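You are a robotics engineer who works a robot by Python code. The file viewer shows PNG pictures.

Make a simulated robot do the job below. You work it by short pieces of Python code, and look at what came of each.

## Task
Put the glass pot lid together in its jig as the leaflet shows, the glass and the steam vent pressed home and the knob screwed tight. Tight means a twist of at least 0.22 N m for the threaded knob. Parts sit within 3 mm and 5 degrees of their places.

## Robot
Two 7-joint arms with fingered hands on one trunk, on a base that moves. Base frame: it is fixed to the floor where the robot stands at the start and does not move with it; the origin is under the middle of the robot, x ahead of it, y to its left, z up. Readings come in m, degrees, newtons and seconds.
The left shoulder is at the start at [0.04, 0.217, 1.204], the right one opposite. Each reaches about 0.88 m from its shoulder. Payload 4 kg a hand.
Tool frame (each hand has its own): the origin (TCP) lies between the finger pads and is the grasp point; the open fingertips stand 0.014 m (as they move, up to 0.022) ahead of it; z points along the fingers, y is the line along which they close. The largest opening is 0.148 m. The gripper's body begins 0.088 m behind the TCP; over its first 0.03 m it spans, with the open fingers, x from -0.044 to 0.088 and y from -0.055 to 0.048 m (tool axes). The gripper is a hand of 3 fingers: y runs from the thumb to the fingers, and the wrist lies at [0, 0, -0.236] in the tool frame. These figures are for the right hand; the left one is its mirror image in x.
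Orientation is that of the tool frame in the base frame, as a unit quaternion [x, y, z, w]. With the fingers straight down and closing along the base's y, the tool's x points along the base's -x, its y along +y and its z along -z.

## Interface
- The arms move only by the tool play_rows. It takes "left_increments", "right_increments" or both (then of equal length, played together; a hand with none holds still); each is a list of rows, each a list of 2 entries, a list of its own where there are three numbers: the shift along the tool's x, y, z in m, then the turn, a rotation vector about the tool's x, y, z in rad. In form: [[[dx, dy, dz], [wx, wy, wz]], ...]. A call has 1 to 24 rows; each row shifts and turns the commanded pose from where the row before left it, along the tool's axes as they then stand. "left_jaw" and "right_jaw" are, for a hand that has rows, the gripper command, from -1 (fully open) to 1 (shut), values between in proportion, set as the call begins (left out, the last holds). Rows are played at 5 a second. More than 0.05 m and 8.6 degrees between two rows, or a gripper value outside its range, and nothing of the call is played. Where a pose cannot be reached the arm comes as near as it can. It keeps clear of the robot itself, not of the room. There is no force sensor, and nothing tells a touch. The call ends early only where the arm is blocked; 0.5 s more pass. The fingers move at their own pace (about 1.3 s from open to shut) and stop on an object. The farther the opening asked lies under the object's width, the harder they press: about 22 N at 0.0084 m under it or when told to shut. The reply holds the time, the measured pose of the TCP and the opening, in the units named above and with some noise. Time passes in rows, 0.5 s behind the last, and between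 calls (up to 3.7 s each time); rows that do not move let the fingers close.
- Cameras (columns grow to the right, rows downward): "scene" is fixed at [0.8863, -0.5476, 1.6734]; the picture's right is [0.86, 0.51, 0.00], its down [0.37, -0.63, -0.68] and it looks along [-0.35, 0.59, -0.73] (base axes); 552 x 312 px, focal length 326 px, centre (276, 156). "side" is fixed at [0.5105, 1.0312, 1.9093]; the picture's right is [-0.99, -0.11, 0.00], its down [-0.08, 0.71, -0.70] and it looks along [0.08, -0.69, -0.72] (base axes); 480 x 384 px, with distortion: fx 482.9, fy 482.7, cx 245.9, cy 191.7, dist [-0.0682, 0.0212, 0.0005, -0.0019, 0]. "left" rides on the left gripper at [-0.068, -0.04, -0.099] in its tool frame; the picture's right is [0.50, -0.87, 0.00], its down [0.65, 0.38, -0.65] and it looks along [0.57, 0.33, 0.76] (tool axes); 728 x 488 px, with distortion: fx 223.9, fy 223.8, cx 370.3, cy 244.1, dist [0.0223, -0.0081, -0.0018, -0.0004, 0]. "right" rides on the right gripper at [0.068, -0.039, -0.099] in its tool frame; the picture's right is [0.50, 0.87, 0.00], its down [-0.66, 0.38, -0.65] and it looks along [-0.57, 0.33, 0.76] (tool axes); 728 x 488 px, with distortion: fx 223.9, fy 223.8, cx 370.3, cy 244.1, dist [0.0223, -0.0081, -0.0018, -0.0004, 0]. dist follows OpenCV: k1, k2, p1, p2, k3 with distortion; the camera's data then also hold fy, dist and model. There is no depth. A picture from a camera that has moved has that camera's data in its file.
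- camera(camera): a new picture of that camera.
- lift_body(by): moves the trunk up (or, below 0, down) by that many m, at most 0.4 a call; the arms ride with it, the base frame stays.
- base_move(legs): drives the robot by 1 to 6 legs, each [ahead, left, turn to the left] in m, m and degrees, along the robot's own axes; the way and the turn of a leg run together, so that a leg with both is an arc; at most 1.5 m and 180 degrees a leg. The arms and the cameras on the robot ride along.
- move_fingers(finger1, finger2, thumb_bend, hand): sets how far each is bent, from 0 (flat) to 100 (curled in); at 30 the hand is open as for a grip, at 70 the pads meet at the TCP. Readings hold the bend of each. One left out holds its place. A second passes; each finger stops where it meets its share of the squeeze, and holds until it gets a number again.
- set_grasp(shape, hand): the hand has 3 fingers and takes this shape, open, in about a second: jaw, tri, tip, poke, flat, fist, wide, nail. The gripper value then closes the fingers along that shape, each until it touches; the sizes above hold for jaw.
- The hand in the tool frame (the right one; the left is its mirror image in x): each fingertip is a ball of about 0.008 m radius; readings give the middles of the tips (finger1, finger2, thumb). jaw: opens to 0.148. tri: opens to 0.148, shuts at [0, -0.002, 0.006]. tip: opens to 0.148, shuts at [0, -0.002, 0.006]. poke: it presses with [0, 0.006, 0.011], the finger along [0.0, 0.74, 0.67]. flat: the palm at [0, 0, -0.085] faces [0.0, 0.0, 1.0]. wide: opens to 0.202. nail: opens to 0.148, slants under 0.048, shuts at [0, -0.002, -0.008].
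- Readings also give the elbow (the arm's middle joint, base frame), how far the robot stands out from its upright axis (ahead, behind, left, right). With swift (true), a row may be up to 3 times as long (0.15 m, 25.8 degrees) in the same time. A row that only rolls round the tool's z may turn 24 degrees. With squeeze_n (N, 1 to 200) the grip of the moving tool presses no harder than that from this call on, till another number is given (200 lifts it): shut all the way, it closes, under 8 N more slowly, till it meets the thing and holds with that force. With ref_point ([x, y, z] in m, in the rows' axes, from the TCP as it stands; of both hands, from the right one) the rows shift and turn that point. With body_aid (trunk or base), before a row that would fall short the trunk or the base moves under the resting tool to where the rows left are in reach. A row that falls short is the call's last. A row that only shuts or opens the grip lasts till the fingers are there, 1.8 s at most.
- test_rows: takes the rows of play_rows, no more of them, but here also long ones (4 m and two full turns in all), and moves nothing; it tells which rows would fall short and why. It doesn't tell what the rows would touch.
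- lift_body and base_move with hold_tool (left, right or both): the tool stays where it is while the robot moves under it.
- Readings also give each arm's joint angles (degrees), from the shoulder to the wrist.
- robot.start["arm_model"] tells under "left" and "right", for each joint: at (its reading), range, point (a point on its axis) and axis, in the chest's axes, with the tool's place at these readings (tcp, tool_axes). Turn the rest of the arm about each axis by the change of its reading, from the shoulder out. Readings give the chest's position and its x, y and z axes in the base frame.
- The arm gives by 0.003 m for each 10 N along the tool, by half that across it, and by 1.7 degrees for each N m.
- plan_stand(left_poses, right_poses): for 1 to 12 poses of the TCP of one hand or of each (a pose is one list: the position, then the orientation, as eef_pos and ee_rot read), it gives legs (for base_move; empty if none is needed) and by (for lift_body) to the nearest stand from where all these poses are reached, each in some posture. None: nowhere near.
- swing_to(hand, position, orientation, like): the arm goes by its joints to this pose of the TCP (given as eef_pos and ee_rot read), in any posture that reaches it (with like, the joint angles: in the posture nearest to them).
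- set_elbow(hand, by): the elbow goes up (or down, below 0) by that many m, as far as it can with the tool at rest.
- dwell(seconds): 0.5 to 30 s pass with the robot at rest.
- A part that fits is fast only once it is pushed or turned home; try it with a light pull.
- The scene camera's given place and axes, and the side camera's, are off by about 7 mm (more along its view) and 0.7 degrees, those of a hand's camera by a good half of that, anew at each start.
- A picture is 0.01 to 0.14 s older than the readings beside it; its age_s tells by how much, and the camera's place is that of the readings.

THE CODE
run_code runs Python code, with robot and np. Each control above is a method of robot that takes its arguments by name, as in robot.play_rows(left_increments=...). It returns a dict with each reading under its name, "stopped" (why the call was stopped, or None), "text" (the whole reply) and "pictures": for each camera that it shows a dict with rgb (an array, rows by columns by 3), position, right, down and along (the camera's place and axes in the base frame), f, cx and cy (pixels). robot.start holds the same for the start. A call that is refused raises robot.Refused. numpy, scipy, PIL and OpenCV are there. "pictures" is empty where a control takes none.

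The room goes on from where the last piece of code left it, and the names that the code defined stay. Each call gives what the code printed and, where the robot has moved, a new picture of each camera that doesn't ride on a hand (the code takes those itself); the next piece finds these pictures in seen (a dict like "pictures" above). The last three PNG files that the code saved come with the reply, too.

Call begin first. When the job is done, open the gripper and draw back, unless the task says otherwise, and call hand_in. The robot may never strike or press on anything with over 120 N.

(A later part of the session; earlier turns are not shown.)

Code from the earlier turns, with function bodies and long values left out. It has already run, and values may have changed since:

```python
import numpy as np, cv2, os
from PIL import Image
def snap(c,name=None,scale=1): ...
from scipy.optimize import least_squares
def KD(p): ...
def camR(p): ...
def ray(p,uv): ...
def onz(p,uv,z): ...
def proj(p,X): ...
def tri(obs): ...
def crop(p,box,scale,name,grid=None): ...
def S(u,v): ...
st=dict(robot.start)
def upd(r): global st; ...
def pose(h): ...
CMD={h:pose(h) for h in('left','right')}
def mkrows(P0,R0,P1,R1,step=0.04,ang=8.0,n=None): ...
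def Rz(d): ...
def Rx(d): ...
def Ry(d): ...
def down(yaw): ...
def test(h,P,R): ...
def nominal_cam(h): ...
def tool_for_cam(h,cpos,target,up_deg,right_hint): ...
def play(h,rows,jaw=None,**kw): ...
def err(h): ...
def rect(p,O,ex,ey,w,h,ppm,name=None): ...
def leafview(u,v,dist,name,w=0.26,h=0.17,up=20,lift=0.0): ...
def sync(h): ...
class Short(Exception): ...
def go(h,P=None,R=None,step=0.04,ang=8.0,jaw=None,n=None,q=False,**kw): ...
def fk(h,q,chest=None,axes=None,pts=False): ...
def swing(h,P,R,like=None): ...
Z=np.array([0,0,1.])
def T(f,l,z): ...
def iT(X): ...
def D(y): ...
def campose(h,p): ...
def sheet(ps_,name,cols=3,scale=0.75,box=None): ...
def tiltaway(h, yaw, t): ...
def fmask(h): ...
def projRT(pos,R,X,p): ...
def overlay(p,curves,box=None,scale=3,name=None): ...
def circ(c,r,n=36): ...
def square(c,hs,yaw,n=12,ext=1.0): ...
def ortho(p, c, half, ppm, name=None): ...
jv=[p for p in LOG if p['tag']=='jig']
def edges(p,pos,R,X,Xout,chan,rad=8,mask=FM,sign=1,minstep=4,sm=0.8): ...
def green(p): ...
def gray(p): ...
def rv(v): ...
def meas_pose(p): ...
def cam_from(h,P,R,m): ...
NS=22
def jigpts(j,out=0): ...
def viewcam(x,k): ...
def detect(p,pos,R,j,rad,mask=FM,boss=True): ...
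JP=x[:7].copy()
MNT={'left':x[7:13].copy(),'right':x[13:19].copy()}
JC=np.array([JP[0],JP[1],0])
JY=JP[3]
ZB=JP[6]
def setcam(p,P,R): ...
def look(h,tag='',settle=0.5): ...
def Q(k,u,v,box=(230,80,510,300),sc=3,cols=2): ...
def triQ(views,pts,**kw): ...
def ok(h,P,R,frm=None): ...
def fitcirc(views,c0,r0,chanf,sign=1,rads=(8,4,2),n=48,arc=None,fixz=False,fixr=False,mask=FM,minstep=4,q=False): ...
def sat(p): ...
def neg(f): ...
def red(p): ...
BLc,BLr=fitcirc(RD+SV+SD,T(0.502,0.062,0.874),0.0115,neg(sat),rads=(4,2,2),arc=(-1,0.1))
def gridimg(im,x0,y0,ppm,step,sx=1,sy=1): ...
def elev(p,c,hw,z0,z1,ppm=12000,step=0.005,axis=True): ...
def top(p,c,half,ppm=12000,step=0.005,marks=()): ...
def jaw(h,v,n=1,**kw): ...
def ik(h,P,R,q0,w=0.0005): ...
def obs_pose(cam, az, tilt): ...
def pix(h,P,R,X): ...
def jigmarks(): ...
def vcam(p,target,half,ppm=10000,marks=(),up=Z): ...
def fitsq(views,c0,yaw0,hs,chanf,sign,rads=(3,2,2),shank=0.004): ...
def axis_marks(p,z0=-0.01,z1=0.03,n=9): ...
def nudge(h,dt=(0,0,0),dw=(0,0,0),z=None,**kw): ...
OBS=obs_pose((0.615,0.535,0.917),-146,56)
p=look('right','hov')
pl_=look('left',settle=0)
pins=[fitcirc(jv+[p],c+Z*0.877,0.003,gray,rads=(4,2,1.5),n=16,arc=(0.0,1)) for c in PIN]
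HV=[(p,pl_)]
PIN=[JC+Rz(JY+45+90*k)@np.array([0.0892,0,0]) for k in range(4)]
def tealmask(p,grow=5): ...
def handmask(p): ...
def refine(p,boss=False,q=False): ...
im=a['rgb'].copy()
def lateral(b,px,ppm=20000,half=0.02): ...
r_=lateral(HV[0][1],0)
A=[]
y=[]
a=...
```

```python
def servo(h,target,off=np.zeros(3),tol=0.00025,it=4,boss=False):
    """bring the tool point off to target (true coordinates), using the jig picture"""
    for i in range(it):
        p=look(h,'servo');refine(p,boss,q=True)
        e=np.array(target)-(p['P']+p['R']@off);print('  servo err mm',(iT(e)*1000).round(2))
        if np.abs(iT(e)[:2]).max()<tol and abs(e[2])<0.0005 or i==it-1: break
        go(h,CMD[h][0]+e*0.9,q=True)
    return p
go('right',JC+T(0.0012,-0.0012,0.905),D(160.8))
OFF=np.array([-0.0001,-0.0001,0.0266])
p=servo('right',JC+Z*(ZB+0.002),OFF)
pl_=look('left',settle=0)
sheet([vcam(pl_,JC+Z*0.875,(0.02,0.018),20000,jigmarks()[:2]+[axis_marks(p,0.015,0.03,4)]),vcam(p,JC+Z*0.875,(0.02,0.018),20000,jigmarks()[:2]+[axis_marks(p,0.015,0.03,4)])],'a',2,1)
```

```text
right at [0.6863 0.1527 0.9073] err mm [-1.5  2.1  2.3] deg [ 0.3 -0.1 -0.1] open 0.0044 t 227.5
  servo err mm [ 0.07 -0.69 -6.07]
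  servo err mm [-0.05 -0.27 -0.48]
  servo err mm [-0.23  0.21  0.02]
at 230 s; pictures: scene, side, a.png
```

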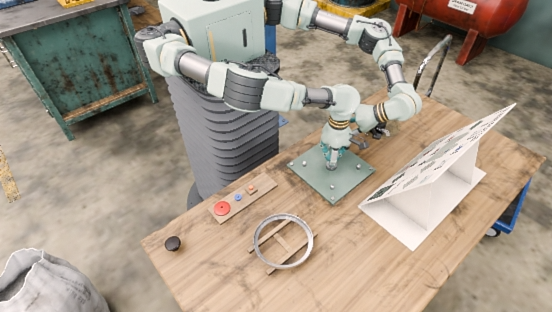

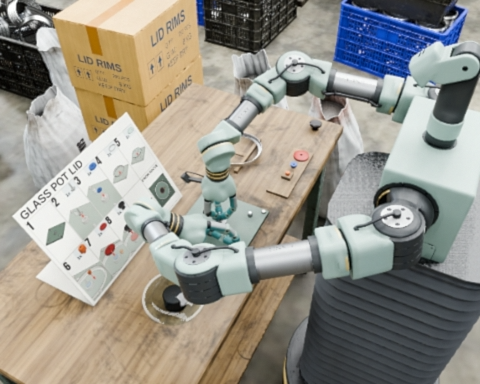

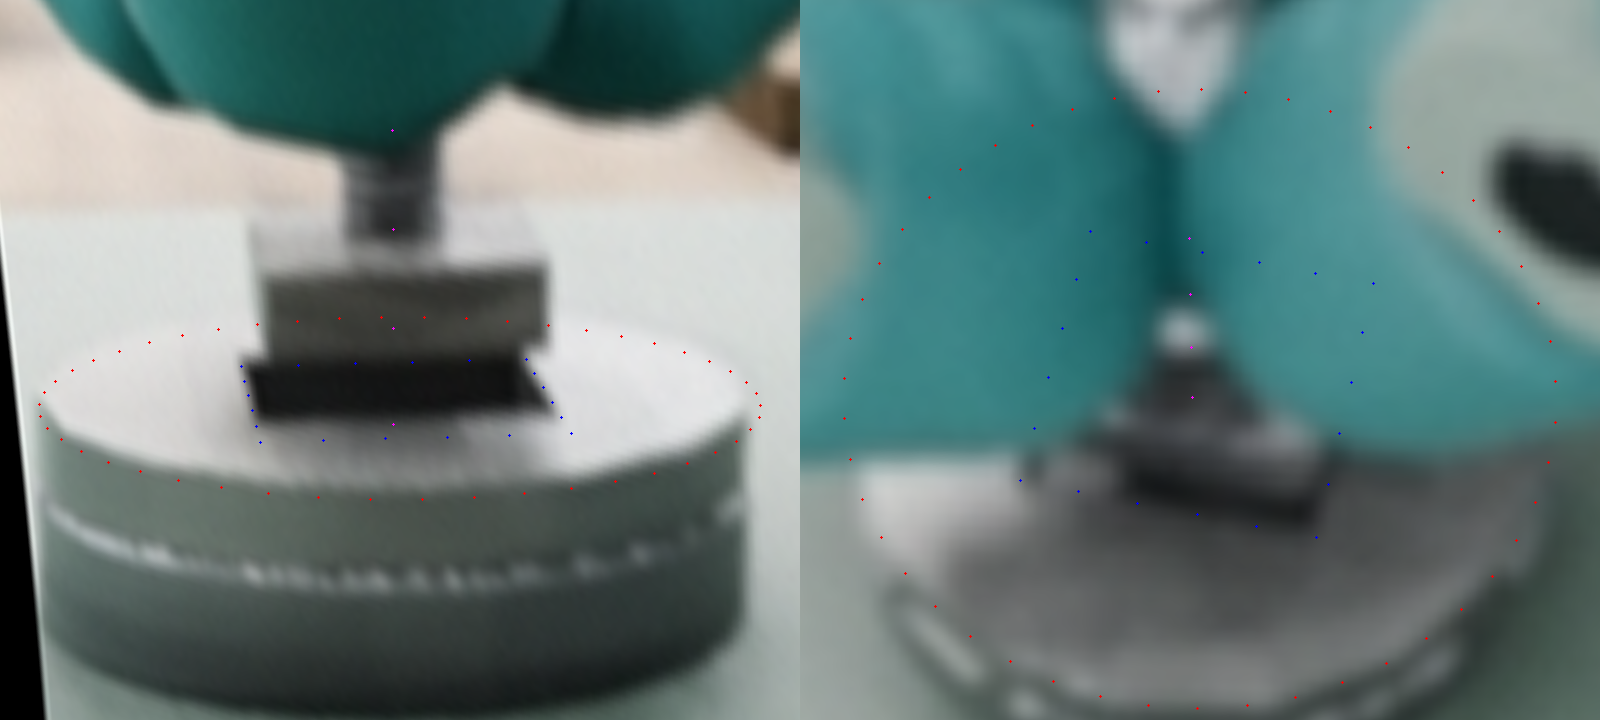

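```python
def both(tgt,half=(0.02,0.018),ppm=20000,marks=None,name='a',ref=True):
    p=look('right');
    if ref: refine(p)
    pl_=look('left',settle=0);m=[] if marks is None else marks
    sheet([vcam(pl_,tgt,half,ppm,m),vcam(p,tgt,half,ppm,m)],name,2,1);return p,pl_
nudge('right',dw=(0,0,-4.5),step=0.0008)
p,pl_=both(JC+Z*0.875)
```

```text
right at [0.6853 0.1518 0.8979] err mm [-2.2  2.   3.3] deg [ 0.5 -0.  -0.1] open 0.0046 t 231.6
refine n [ 0 13  7  9] med 0.45 d [ 0.7 -0.2  0.   0.  -1.3  0.7] tcp-jig mm [ -0.33  -0.69 897.43] vs cmd [-1.6  1.4  2.8]
at 232 s; pictures: scene, side, a.png
```

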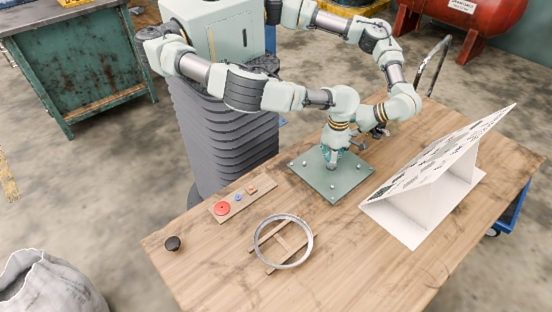

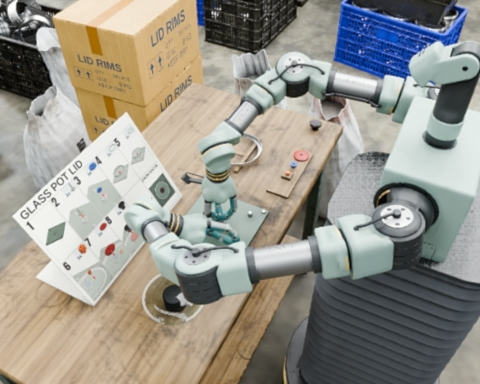

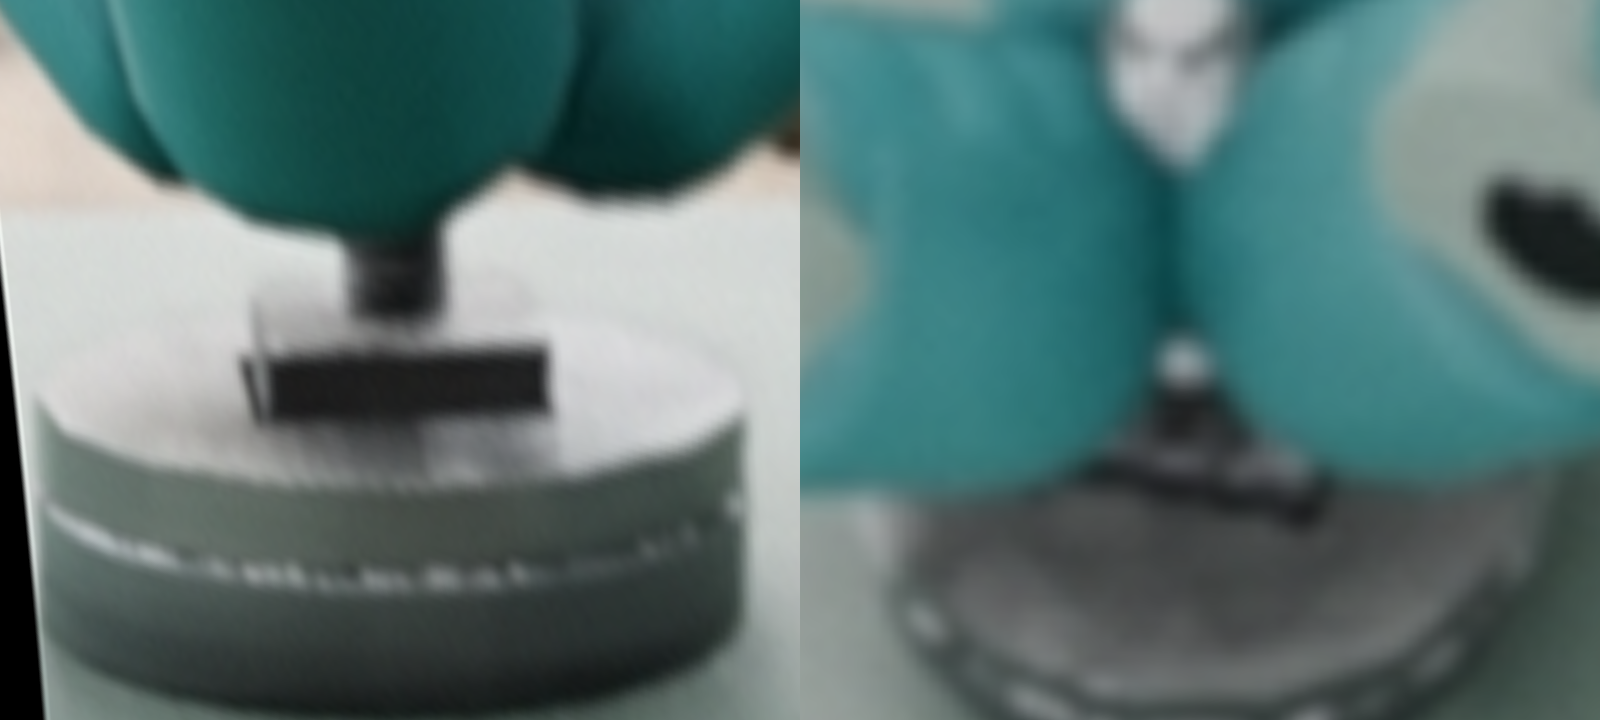

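```python
nudge('right',dw=(0,0,-3.0),step=0.0008)
p,pl_=both(JC+Z*0.875)
```

```text
right at [0.6875 0.1516 0.8962] err mm [-0.   1.8  4.6] deg [ 0.5 -0.  -0.1] open 0.0047 t 233.1
refine n [ 0 13  8  9] med 0.31 d [ 0.3 -0.4 -1.4  0.1 -0.7  0.9] tcp-jig mm [  0.44  -0.55 894.39] vs cmd [-0.8  1.5  2.8]
at 234 s; pictures: scene, side, a.png
```

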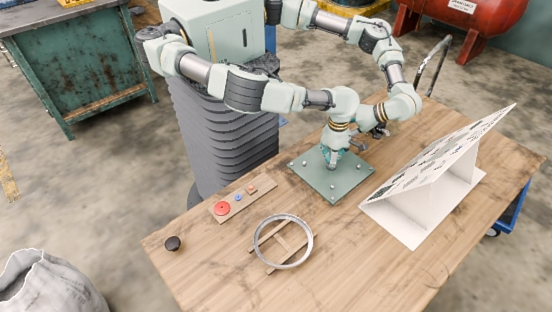

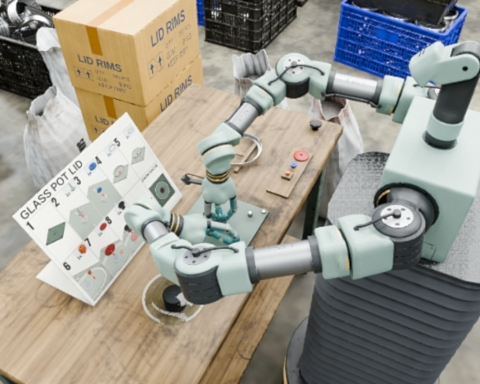

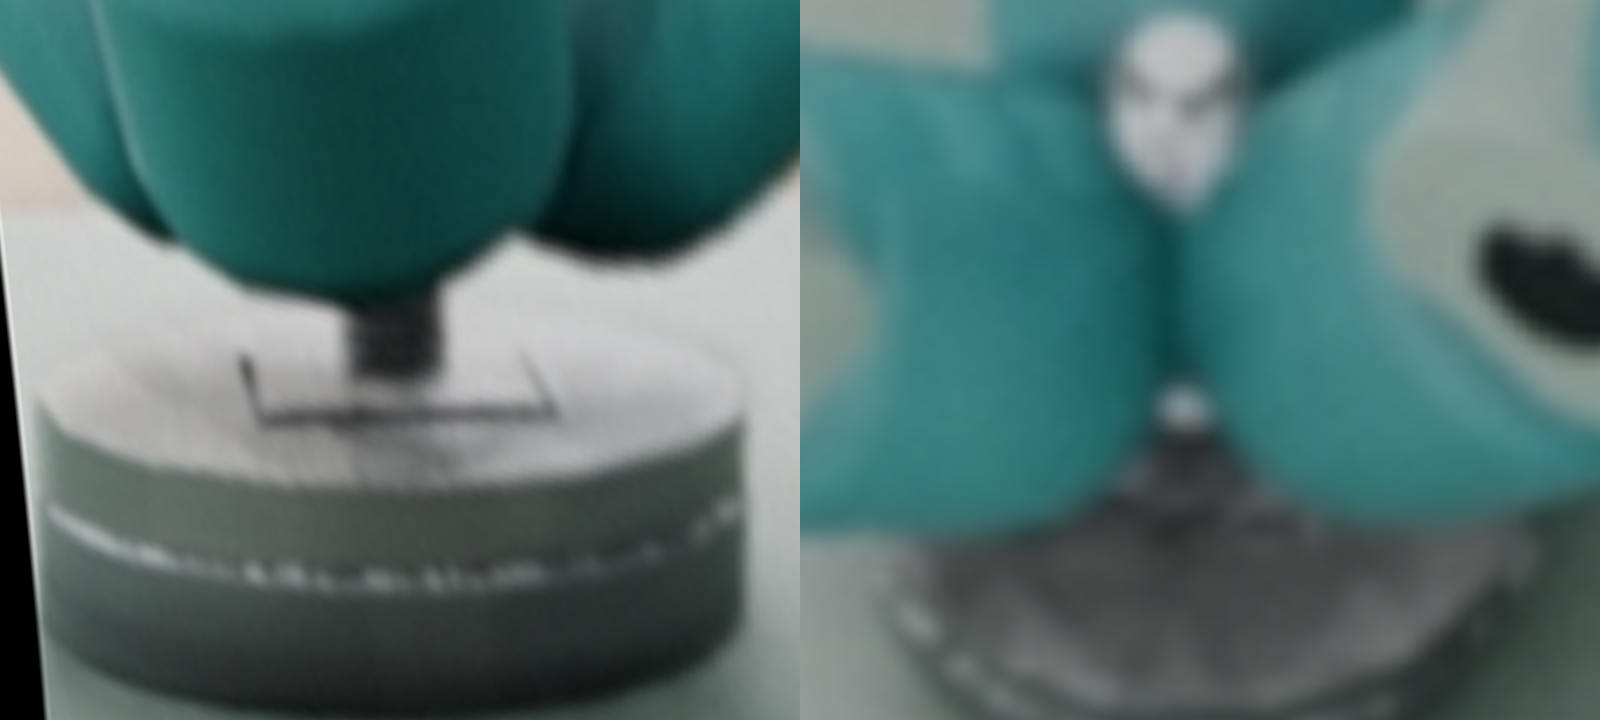

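```python
nudge('right',dw=(0,0,-1.0),step=0.0005)
a=look('left')
jaw('right',0.6);upd(robot.dwell(seconds=0.5))
nudge('right',z=0.93,step=0.008)
p,pl_=both(JC+Z*0.885,half=(0.02,0.025),ppm=16000,marks=[[JC+Z*z for z in np.arange(0.873,0.906,0.005)]])
Image.fromarray(vcam(a,JC+Z*0.875,(0.02,0.018),20000)).save('b.png')
```

```text
right at [0.6873 0.1516 0.8957] err mm [-0.2  1.8  5.1] deg [ 0.3 -0.1 -0.1] open 0.0048 t 234.0
right at [0.6867 0.151  0.9328] err mm [-0.8  1.2  2.8] deg [ 0.5 -0.  -0.1] open 0.0316 t 238.1
refine n [ 1 12 11  9] med 0.33 d [ 0.1 -0.3 -0.3 -0.  -0.7  0.3] tcp-jig mm [ -0.28  -0.36 932.51] vs cmd [-1.5  1.7  2.5]
at 239 s; pictures: scene, side, a.png, b.png
```

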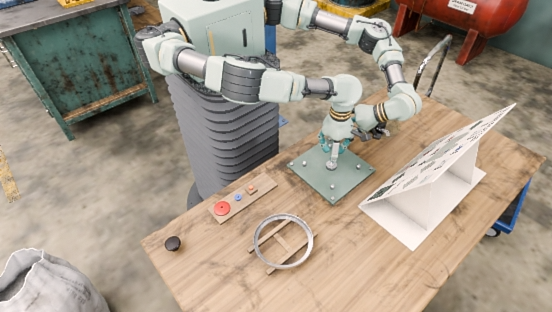

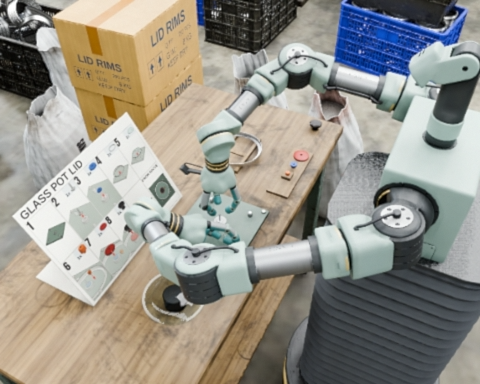

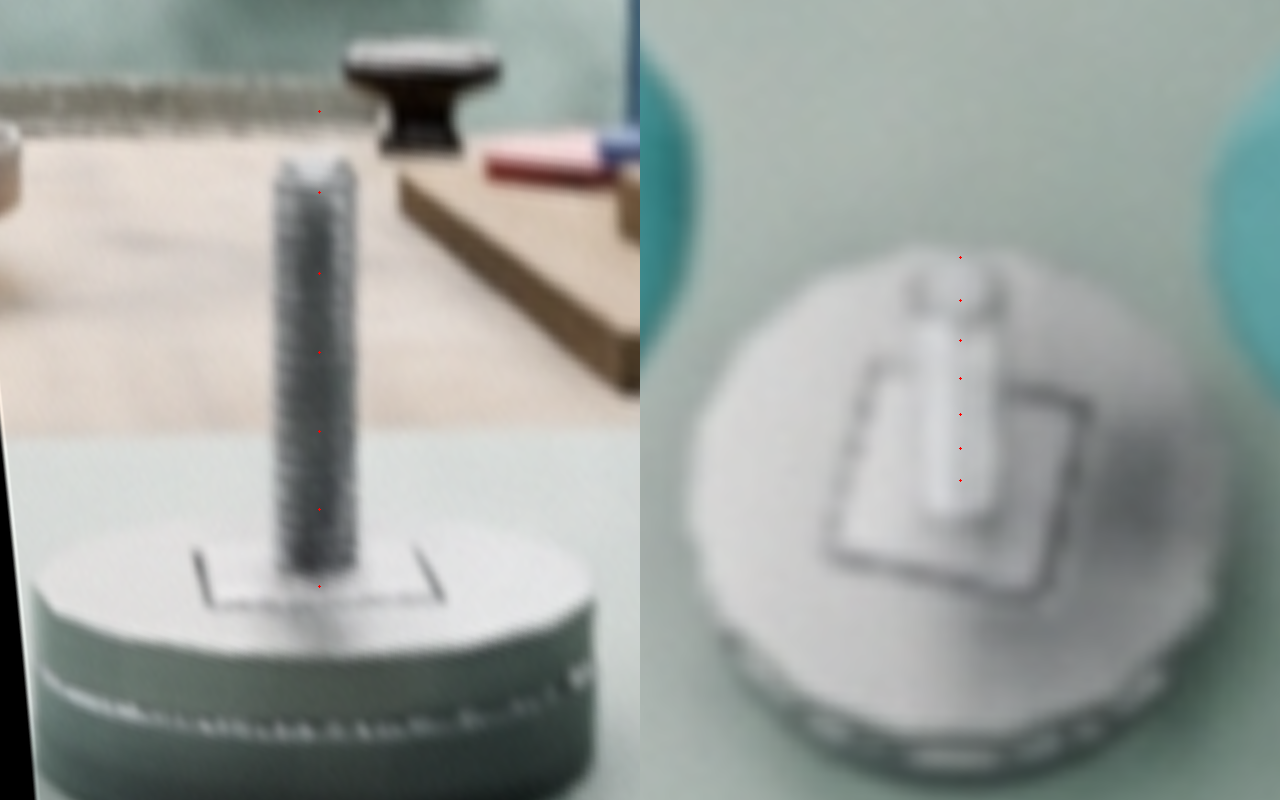

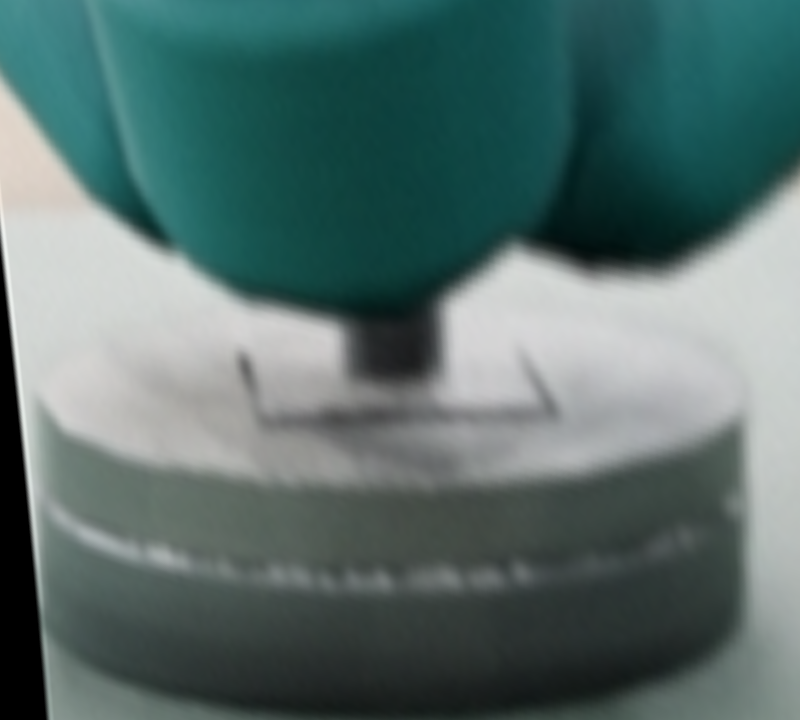

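```python
CMD['right']=(CMD['right'][0]+np.array([-0.8,1.6,1.5])/1000,CMD['right'][1])
nudge('right',z=0.96,q=True)
go('right',[BLc[0],BLc[1],0.95],D(150),jaw=0.52)
go('right',[BLc[0],BLc[1],0.893],step=0.015)
def locate(p,c0,r0,chanf,arc=(-1,0.2),sign=1,rads=(4,2,2),fixr=False,mask='teal'):
    m=tealmask(p,7) if mask=='teal' else mask
    c,r=fitcirc([p],c0,r0,chanf,sign,rads,arc=arc,fixz=True,fixr=fixr,mask=m)
    t=p['R'].T@(c-p['P'])*1000;print('in tool frame mm',t.round(2));return c,t
p=look('right');print(iT(p['P']),st['right_fingertips'])
def blue(p):
    a=p['rgb'].astype(float);return (a[...,2]-a[...,1])/(a.sum(2)+30)*600
c,t=locate(p,BLc,0.011,blue,mask=None)
Image.fromarray(vcam(p,BLc,0.03,12000,[circ(c,0.011),axis_marks(p,0,0.02,5)])).save('a.png')
```

```text
right at [ 0.4929 -0.1112  0.9488] err mm [-1.4 -2.1 -1.2] deg [0.3 0.  0.2] open 0.037 t 242.1
right at [ 0.4942 -0.1096  0.8933] err mm [-0.1 -0.5  0.3] deg [0.3 0.1 0.3] open 0.037 t 243.4
[0.5023 0.0613 0.8931] [[0.0223, 0.0122, 0.0046], [-0.0227, 0.0131, 0.0057], [0.0, -0.0264, 0.0053]]
c [0.5014 0.0628 0.874 ] r 0.0112 n 29 med 0.04
in tool frame mm [-1.46 -0.8  19.14]
at 244 s; pictures: scene, side, a.png
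```

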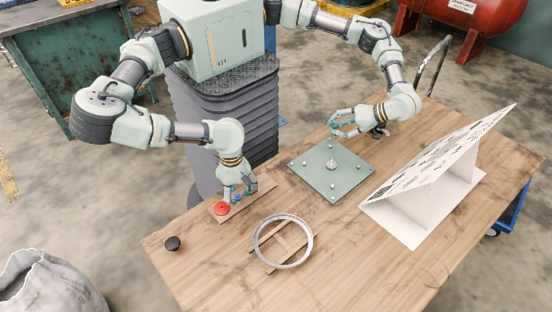

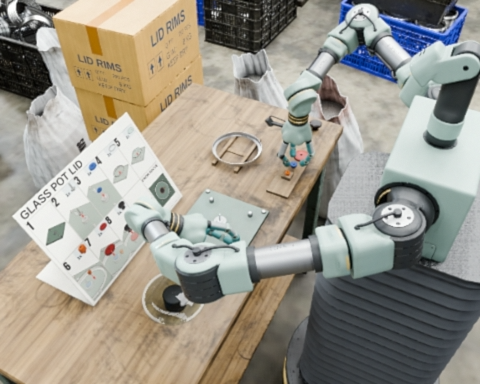

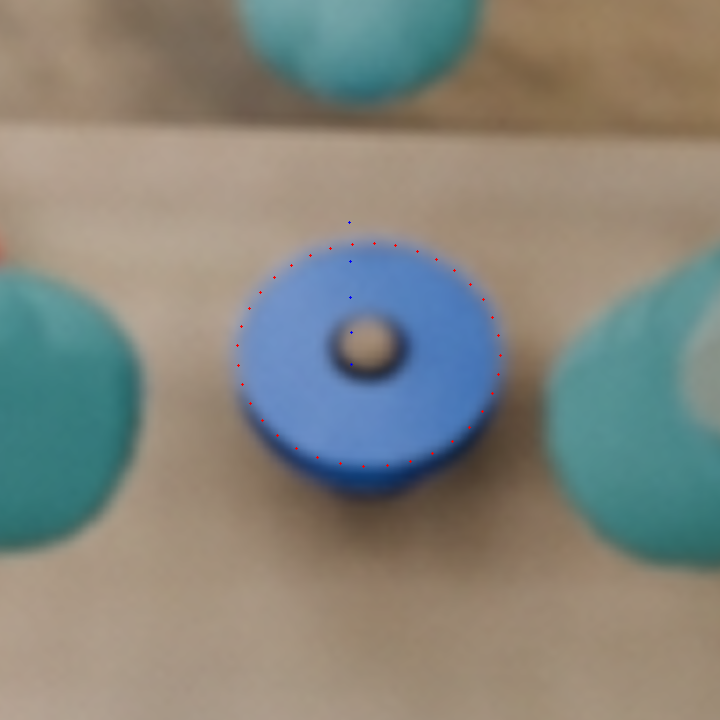

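```python
nudge('right',dt=(-1.3,-0.8,0),z=0.8775,step=0.004)
p=look('right');print(iT(p['P']),st['right_fingertips'])
c,t=locate(p,BLc,0.011,blue,mask=None)
pl_=look('left',settle=0)
sheet([vcam(p,BLc,0.03,12000,[circ(c,0.011),axis_marks(p,0,0.02,5)]),vcam(pl_,BLc,0.04,9000)],'a',2,1)
```

```text
right at [ 0.495  -0.108   0.8789] err mm [ 0.9 -0.4  1.4] deg [0.3 0.1 0.3] open 0.037 t 245.1
[0.501  0.0637 0.8772] [[0.0223, 0.0122, 0.0046], [-0.0227, 0.0131, 0.0057], [0.0, -0.0264, 0.0053]]
c [0.5004 0.0626 0.874 ] r 0.0111 n 29 med 0.24
in tool frame mm [-0.01  1.24  3.28]
at 246 s; pictures: scene, side, a.png
```

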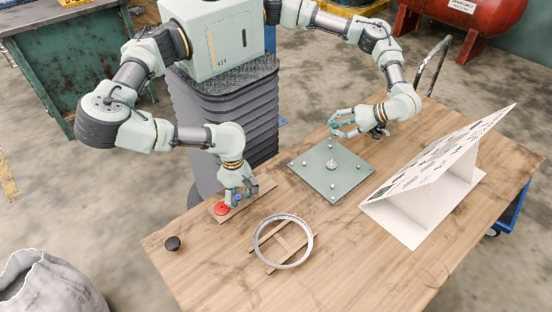

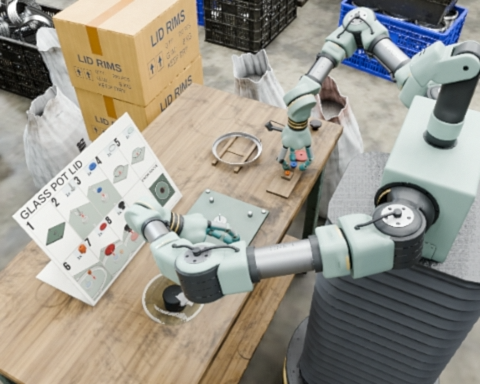

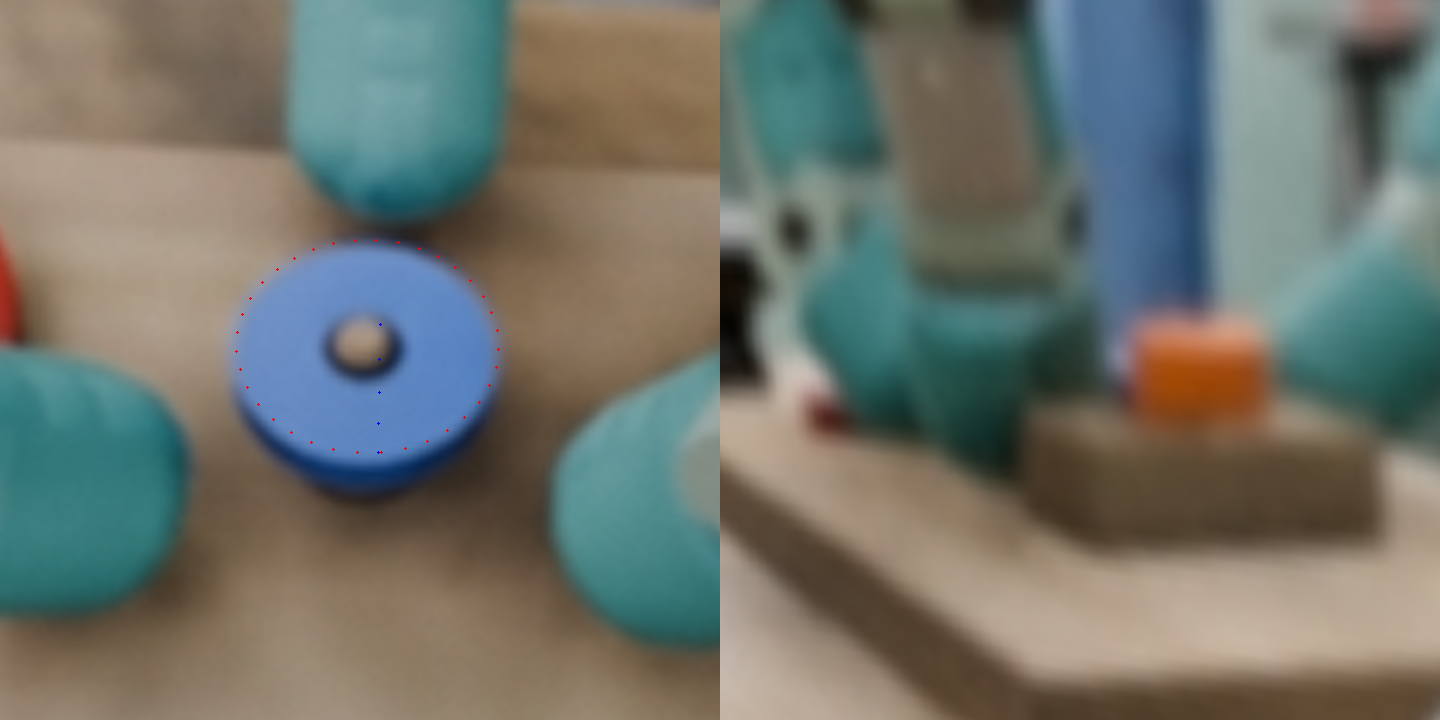

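```python
nudge('right',dt=(0.3,0.9,0))
jaw('right',1,squeeze_n=6);upd(robot.dwell(seconds=1))
p=look('right');print(iT(p['P']),st['right_fingertips'],st['right_opening'])
pl_=look('left',settle=0)
sheet([vcam(p,BLc,0.03,12000,[axis_marks(p,0,0.02,5)]),vcam(pl_,BLc,0.04,9000)],'a',2,1)
```

```text
right at [ 0.4929 -0.108   0.8775] err mm [-0.7  0.4  0. ] deg [0.2 0.2 0.2] open 0.037 t 246.1
[0.5006 0.0628 0.8772] [[0.0162, 0.0094, 0.005], [-0.0132, 0.006, 0.0062], [-0.0004, -0.016, 0.0048]] 0.0191
at 249 s; pictures: scene, side, a.png
```

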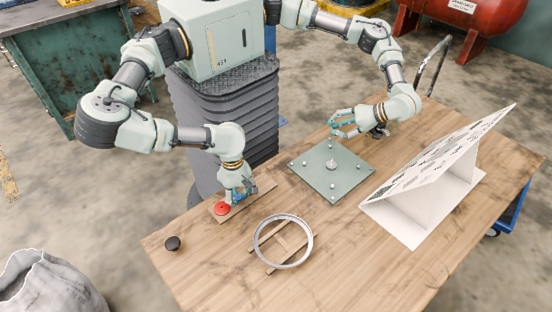

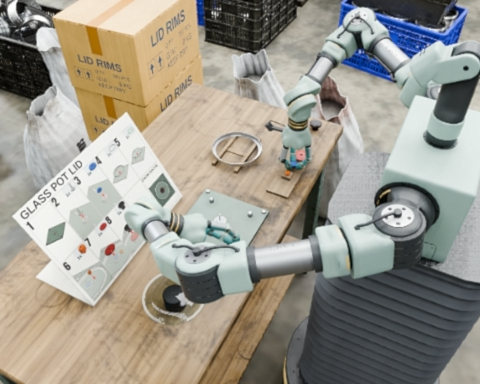

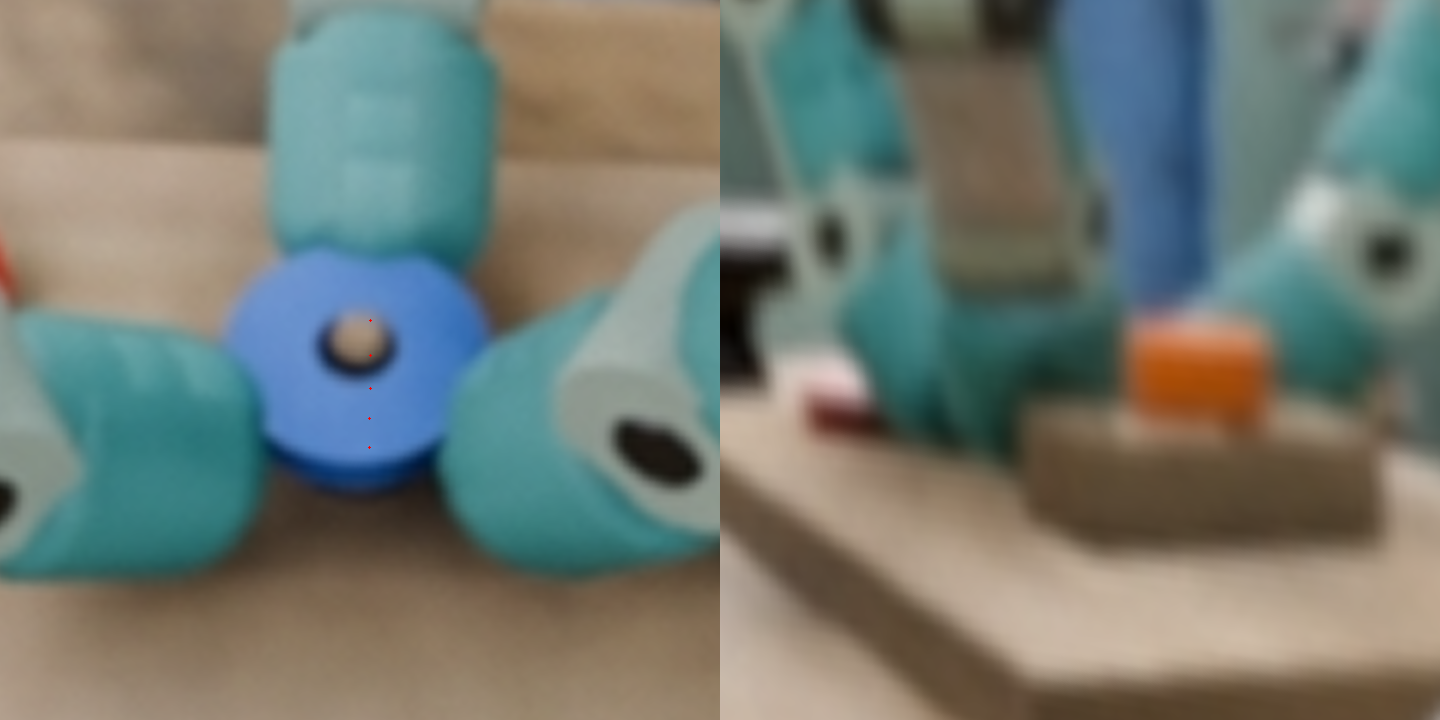

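```python
nudge('right',z=0.890,step=0.002)
p=look('right');print(st['right_fingertips'],st['right_opening'])
a=vcam(p,p['P'],0.03,12000,[axis_marks(p,0,0.02,5)])
nudge('right',z=0.95,step=0.02,q=True)
go('right',JC+Z*0.95,D(120),step=0.03)
go('right',JC+Z*0.918,step=0.012)
p=look('right');refine(p);pl_=look('left',settle=0);print(st['right_fingertips'],st['right_opening'])
sheet([a,vcam(p,p['P'],0.03,12000,[axis_marks(p,0,0.02,5)])],'a',2,1)
Image.fromarray(vcam(pl_,JC+Z*0.905,(0.025,0.02),20000,[axis_marks(p,0,0.02,5)])).save('b.png')
```

```text
right at [ 0.4934 -0.1077  0.8896] err mm [-0.2  0.7 -0.4] deg [0.3 0.  0.2] open 0.0185 t 251.0
[[0.0162, 0.0094, 0.005], [-0.0118, 0.0066, 0.0063], [-0.0004, -0.016, 0.0048]] 0.0185
right at [0.6872 0.1509 0.952 ] err mm [ 0.2 -1.2  2. ] deg [ 0.4 -0.2  0.2] open 0.0184 t 256.1
right at [0.687  0.1515 0.9191] err mm [-0.  -0.6  1.1] deg [ 0.4 -0.2  0.2] open 0.0184 t 257.3
refine n [10  8  5 13] med 0.26 d [ 0.9 -0.1 -0.2 -0.1 -0.8 -1.1] tcp-jig mm [  1.21  -0.02 918.46] vs cmd [ 1.2 -0.   0.5]
[[0.0162, 0.0094, 0.005], [-0.0125, 0.0066, 0.0061], [0.0001, -0.016, 0.0062]] 0.0184
at 258 s; pictures: scene, side, a.png, b.png
```

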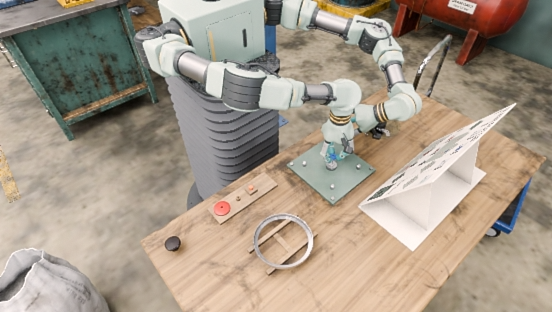

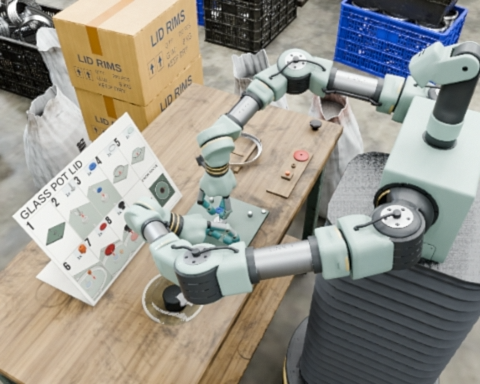

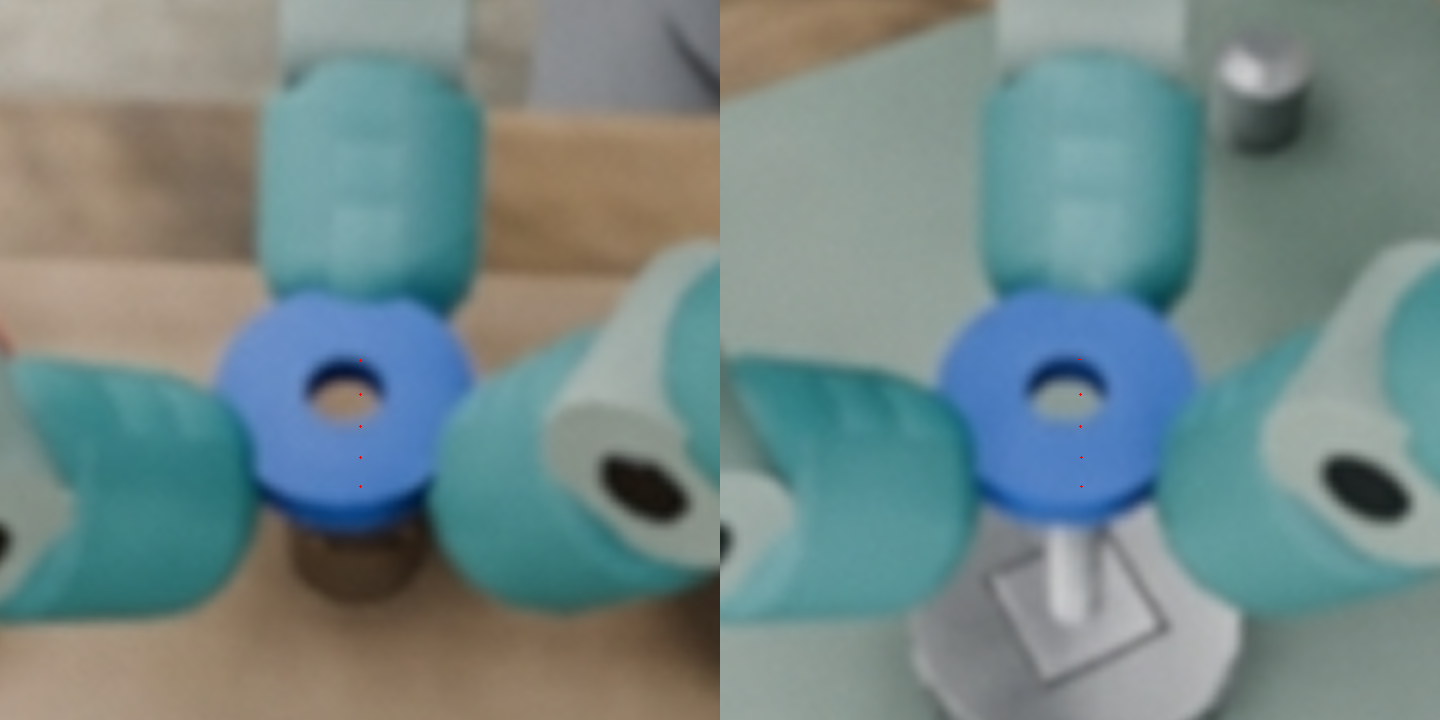

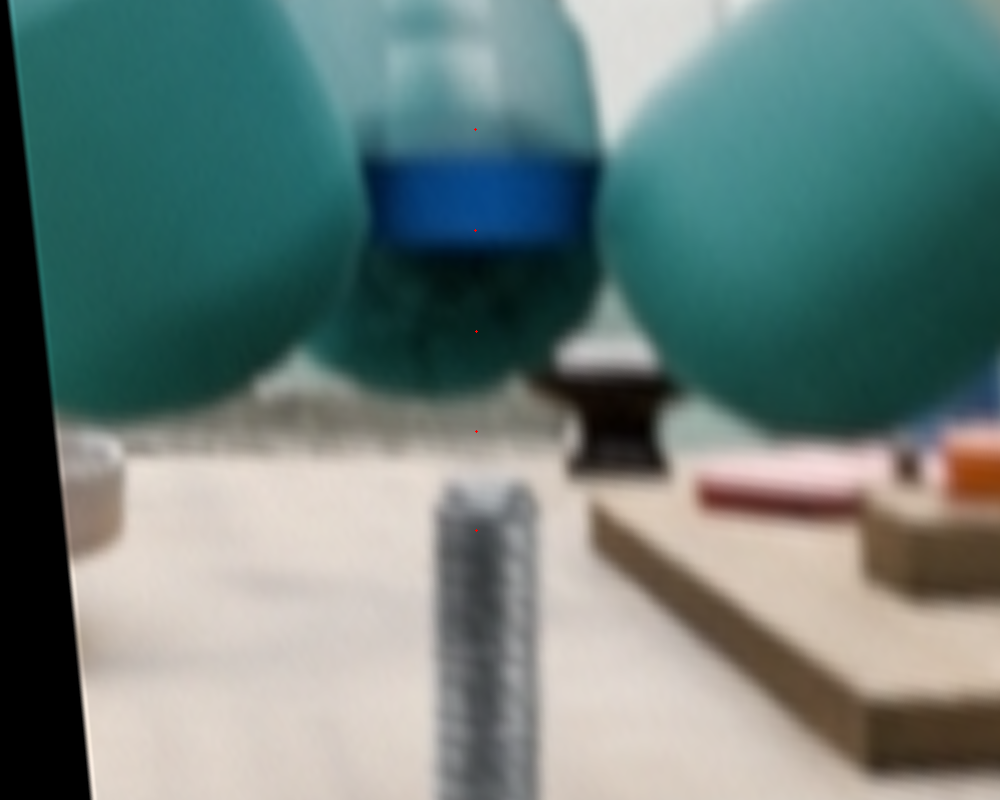

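```python
zt=0.002
c0=p['P']+p['R']@np.array([0.0018,0.0003,zt])
c,r=fitcirc([p],c0,0.0033,lambda p:-p['rgb'][...,2].astype(float),1,(2,1.5),n=24,arc=(-1,-0.1),fixz=True,mask=None)
print((p['R'].T@(c-p['P'])*1000).round(2))
c2,r2=fitcirc([p],c0,0.011,lambda p:p['rgb'][...,2].astype(float),1,(2,1.5),n=72,fixz=True,mask=tealmask(p,5))
print((p['R'].T@(c2-p['P'])*1000).round(2))
Image.fromarray(vcam(p,p['P'],0.016,24000,[circ(c,r),circ(c2,r2),axis_marks(p,0,0.02,5)])).save('a.png')
```

```text
c [0.5993 0.3707 0.9164] r 0.0034 n 13 med 0.01
[ 2.19 -0.05  2.  ]
c [0.5988 0.3709 0.9164] r 0.011 n 2 med 0.0
[1.8 0.3 2. ]
at 258 s; pictures: a.png
```

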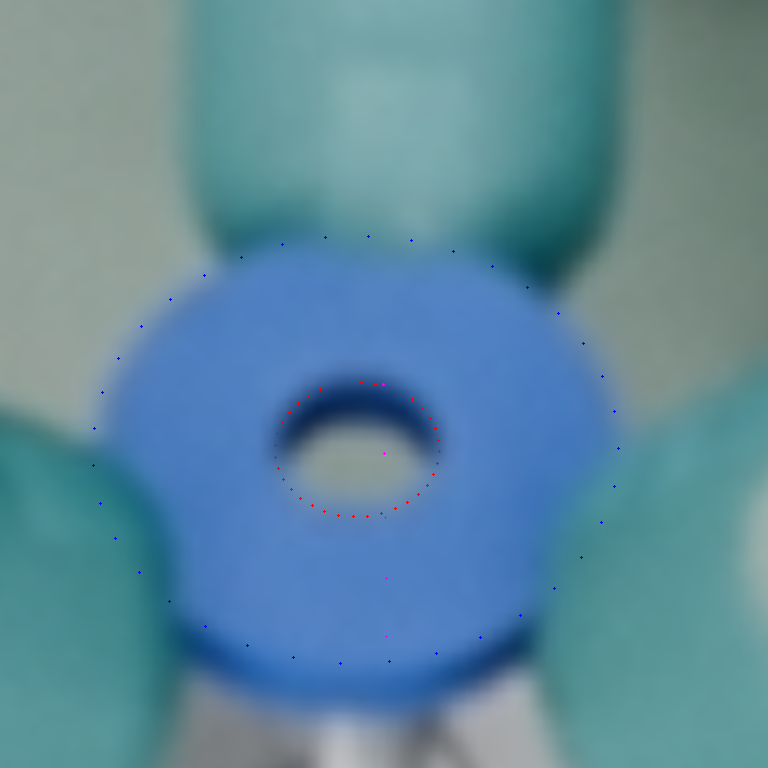

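```python
OFF=np.array([0.00185,0.0002,0.0064])
p=servo('right',JC+Z*0.9015,OFF)
pl_=look('left',settle=0)
m=[[p['P']+p['R']@OFF+Z*z for z in(-0.004,0,0.004)]]
sheet([vcam(pl_,JC+Z*0.9,(0.02,0.018),20000,m),vcam(p,JC+Z*0.9,(0.02,0.018),20000,m)],'a',2,1)
```

```text
servo err mm [ -1.97   1.65 -10.62]
  servo err mm [ 0.49 -0.15 -1.41]
  servo err mm [-0.27 -0.39  0.1 ]
  servo err mm [ 0.26  1.03 -0.41]
at 261 s; pictures: scene, side, a.png
```

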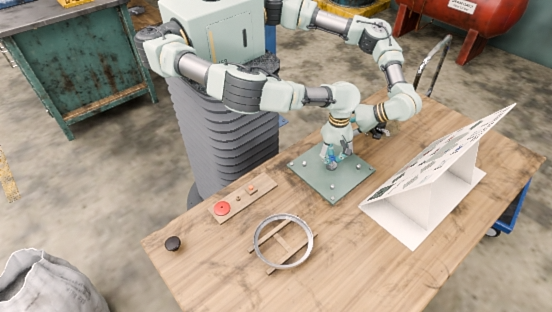

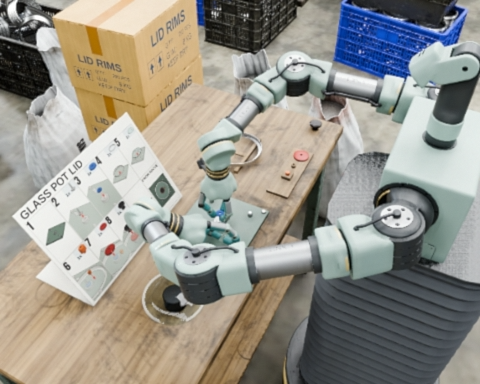

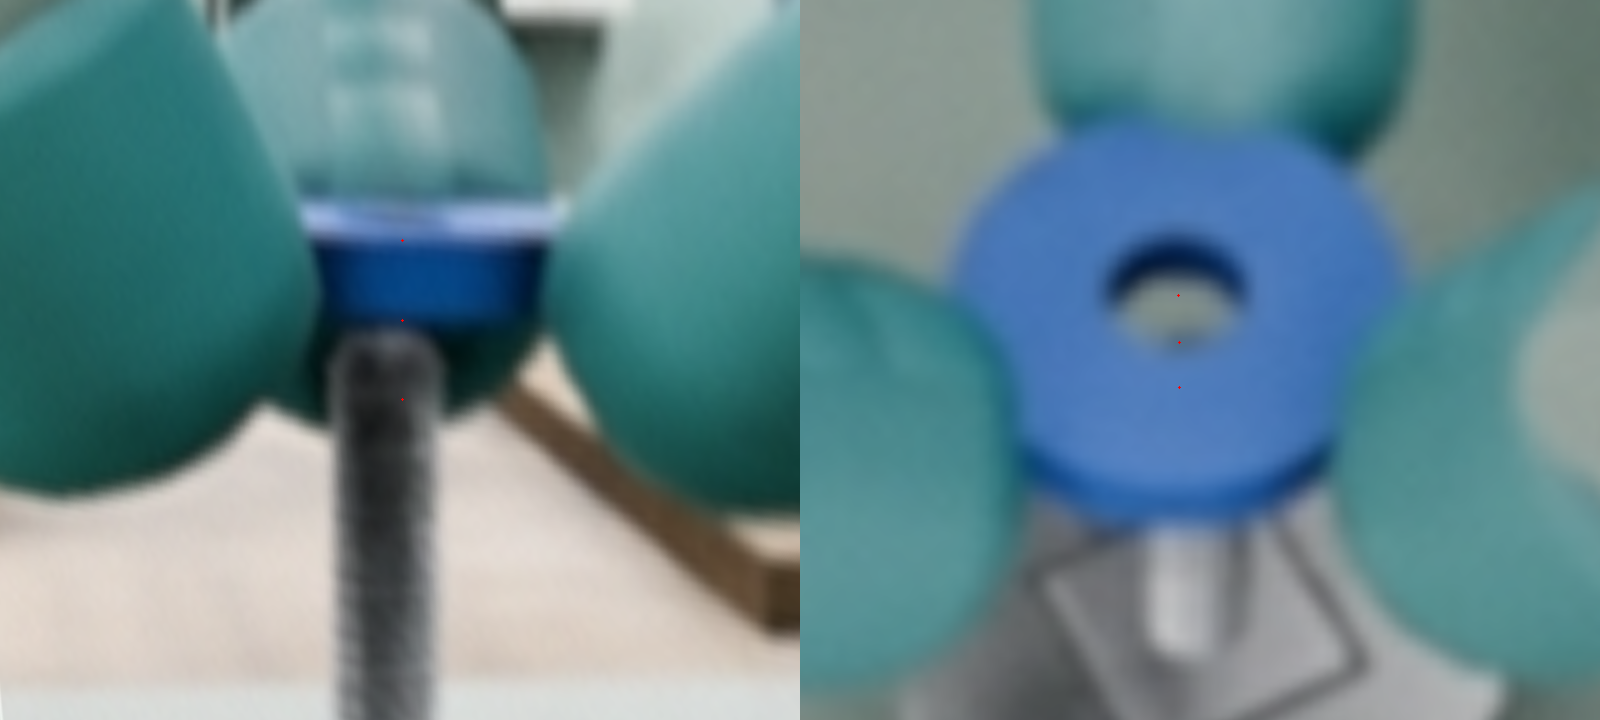

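```python
def shift(h,f=0,l=0,z=0,**kw): return go(h,CMD[h][0]+T(f,l,z)/1000,q=True,**kw)
shift('right',0.6,0.8,0)
p,pl_=both(JC+Z*0.9);print(iT(p['P']+p['R']@OFF-JC)*1000)
```

```text
refine n [10  8  6 13] med 0.27 d [ 0.5  0.4 -0.2  0.3 -0.1 -0.6] tcp-jig mm [ -0.42   2.12 907.73] vs cmd [0.6 0.3 0.5]
[  0.3341   0.4701 901.3177]
at 263 s; pictures: scene, side, a.png
```

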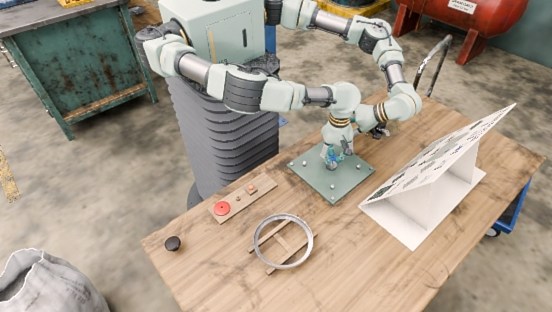

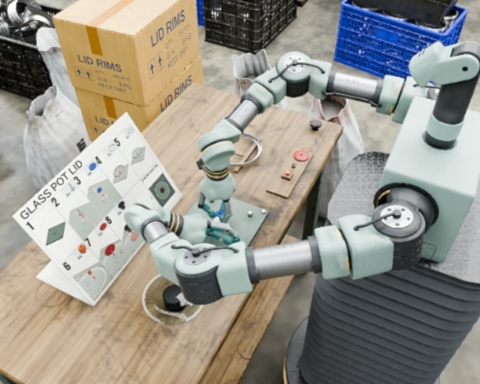

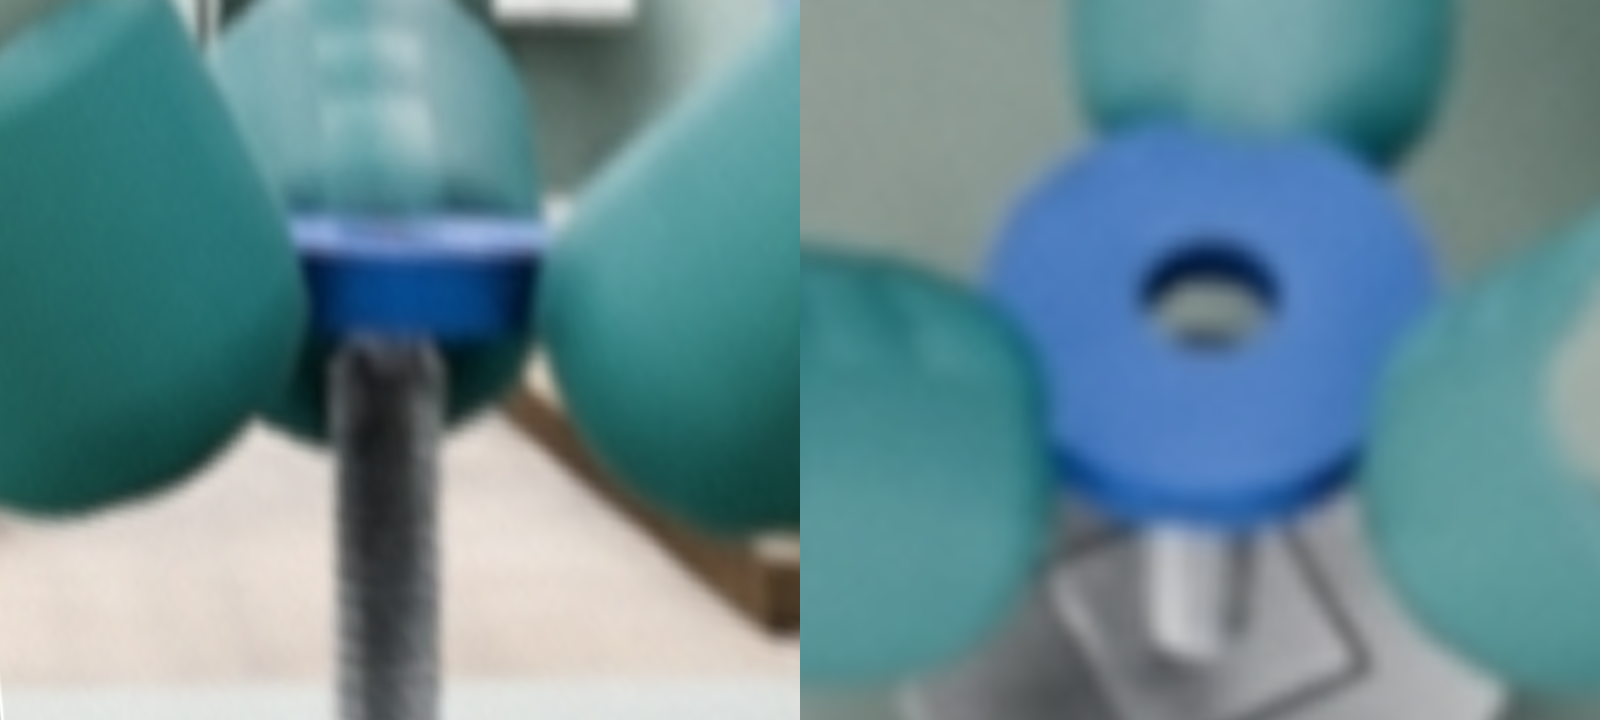

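```python
shift('right',-0.05,-0.3,-0.3)
shift('right',0,0,-6,step=0.001)
p,pl_=both(JC+Z*0.897);print(iT(p['P']+p['R']@OFF-JC)*1000)
```

```text
refine n [10  7  6 13] med 0.18 d [ 0.7 -0.2  0.2 -0.1 -0.2 -0.1] tcp-jig mm [ -0.39   1.48 901.89] vs cmd [ 0.6 -0.   0.9]
[  0.3696  -0.1548 895.4726]
at 265 s; pictures: scene, side, a.png
```

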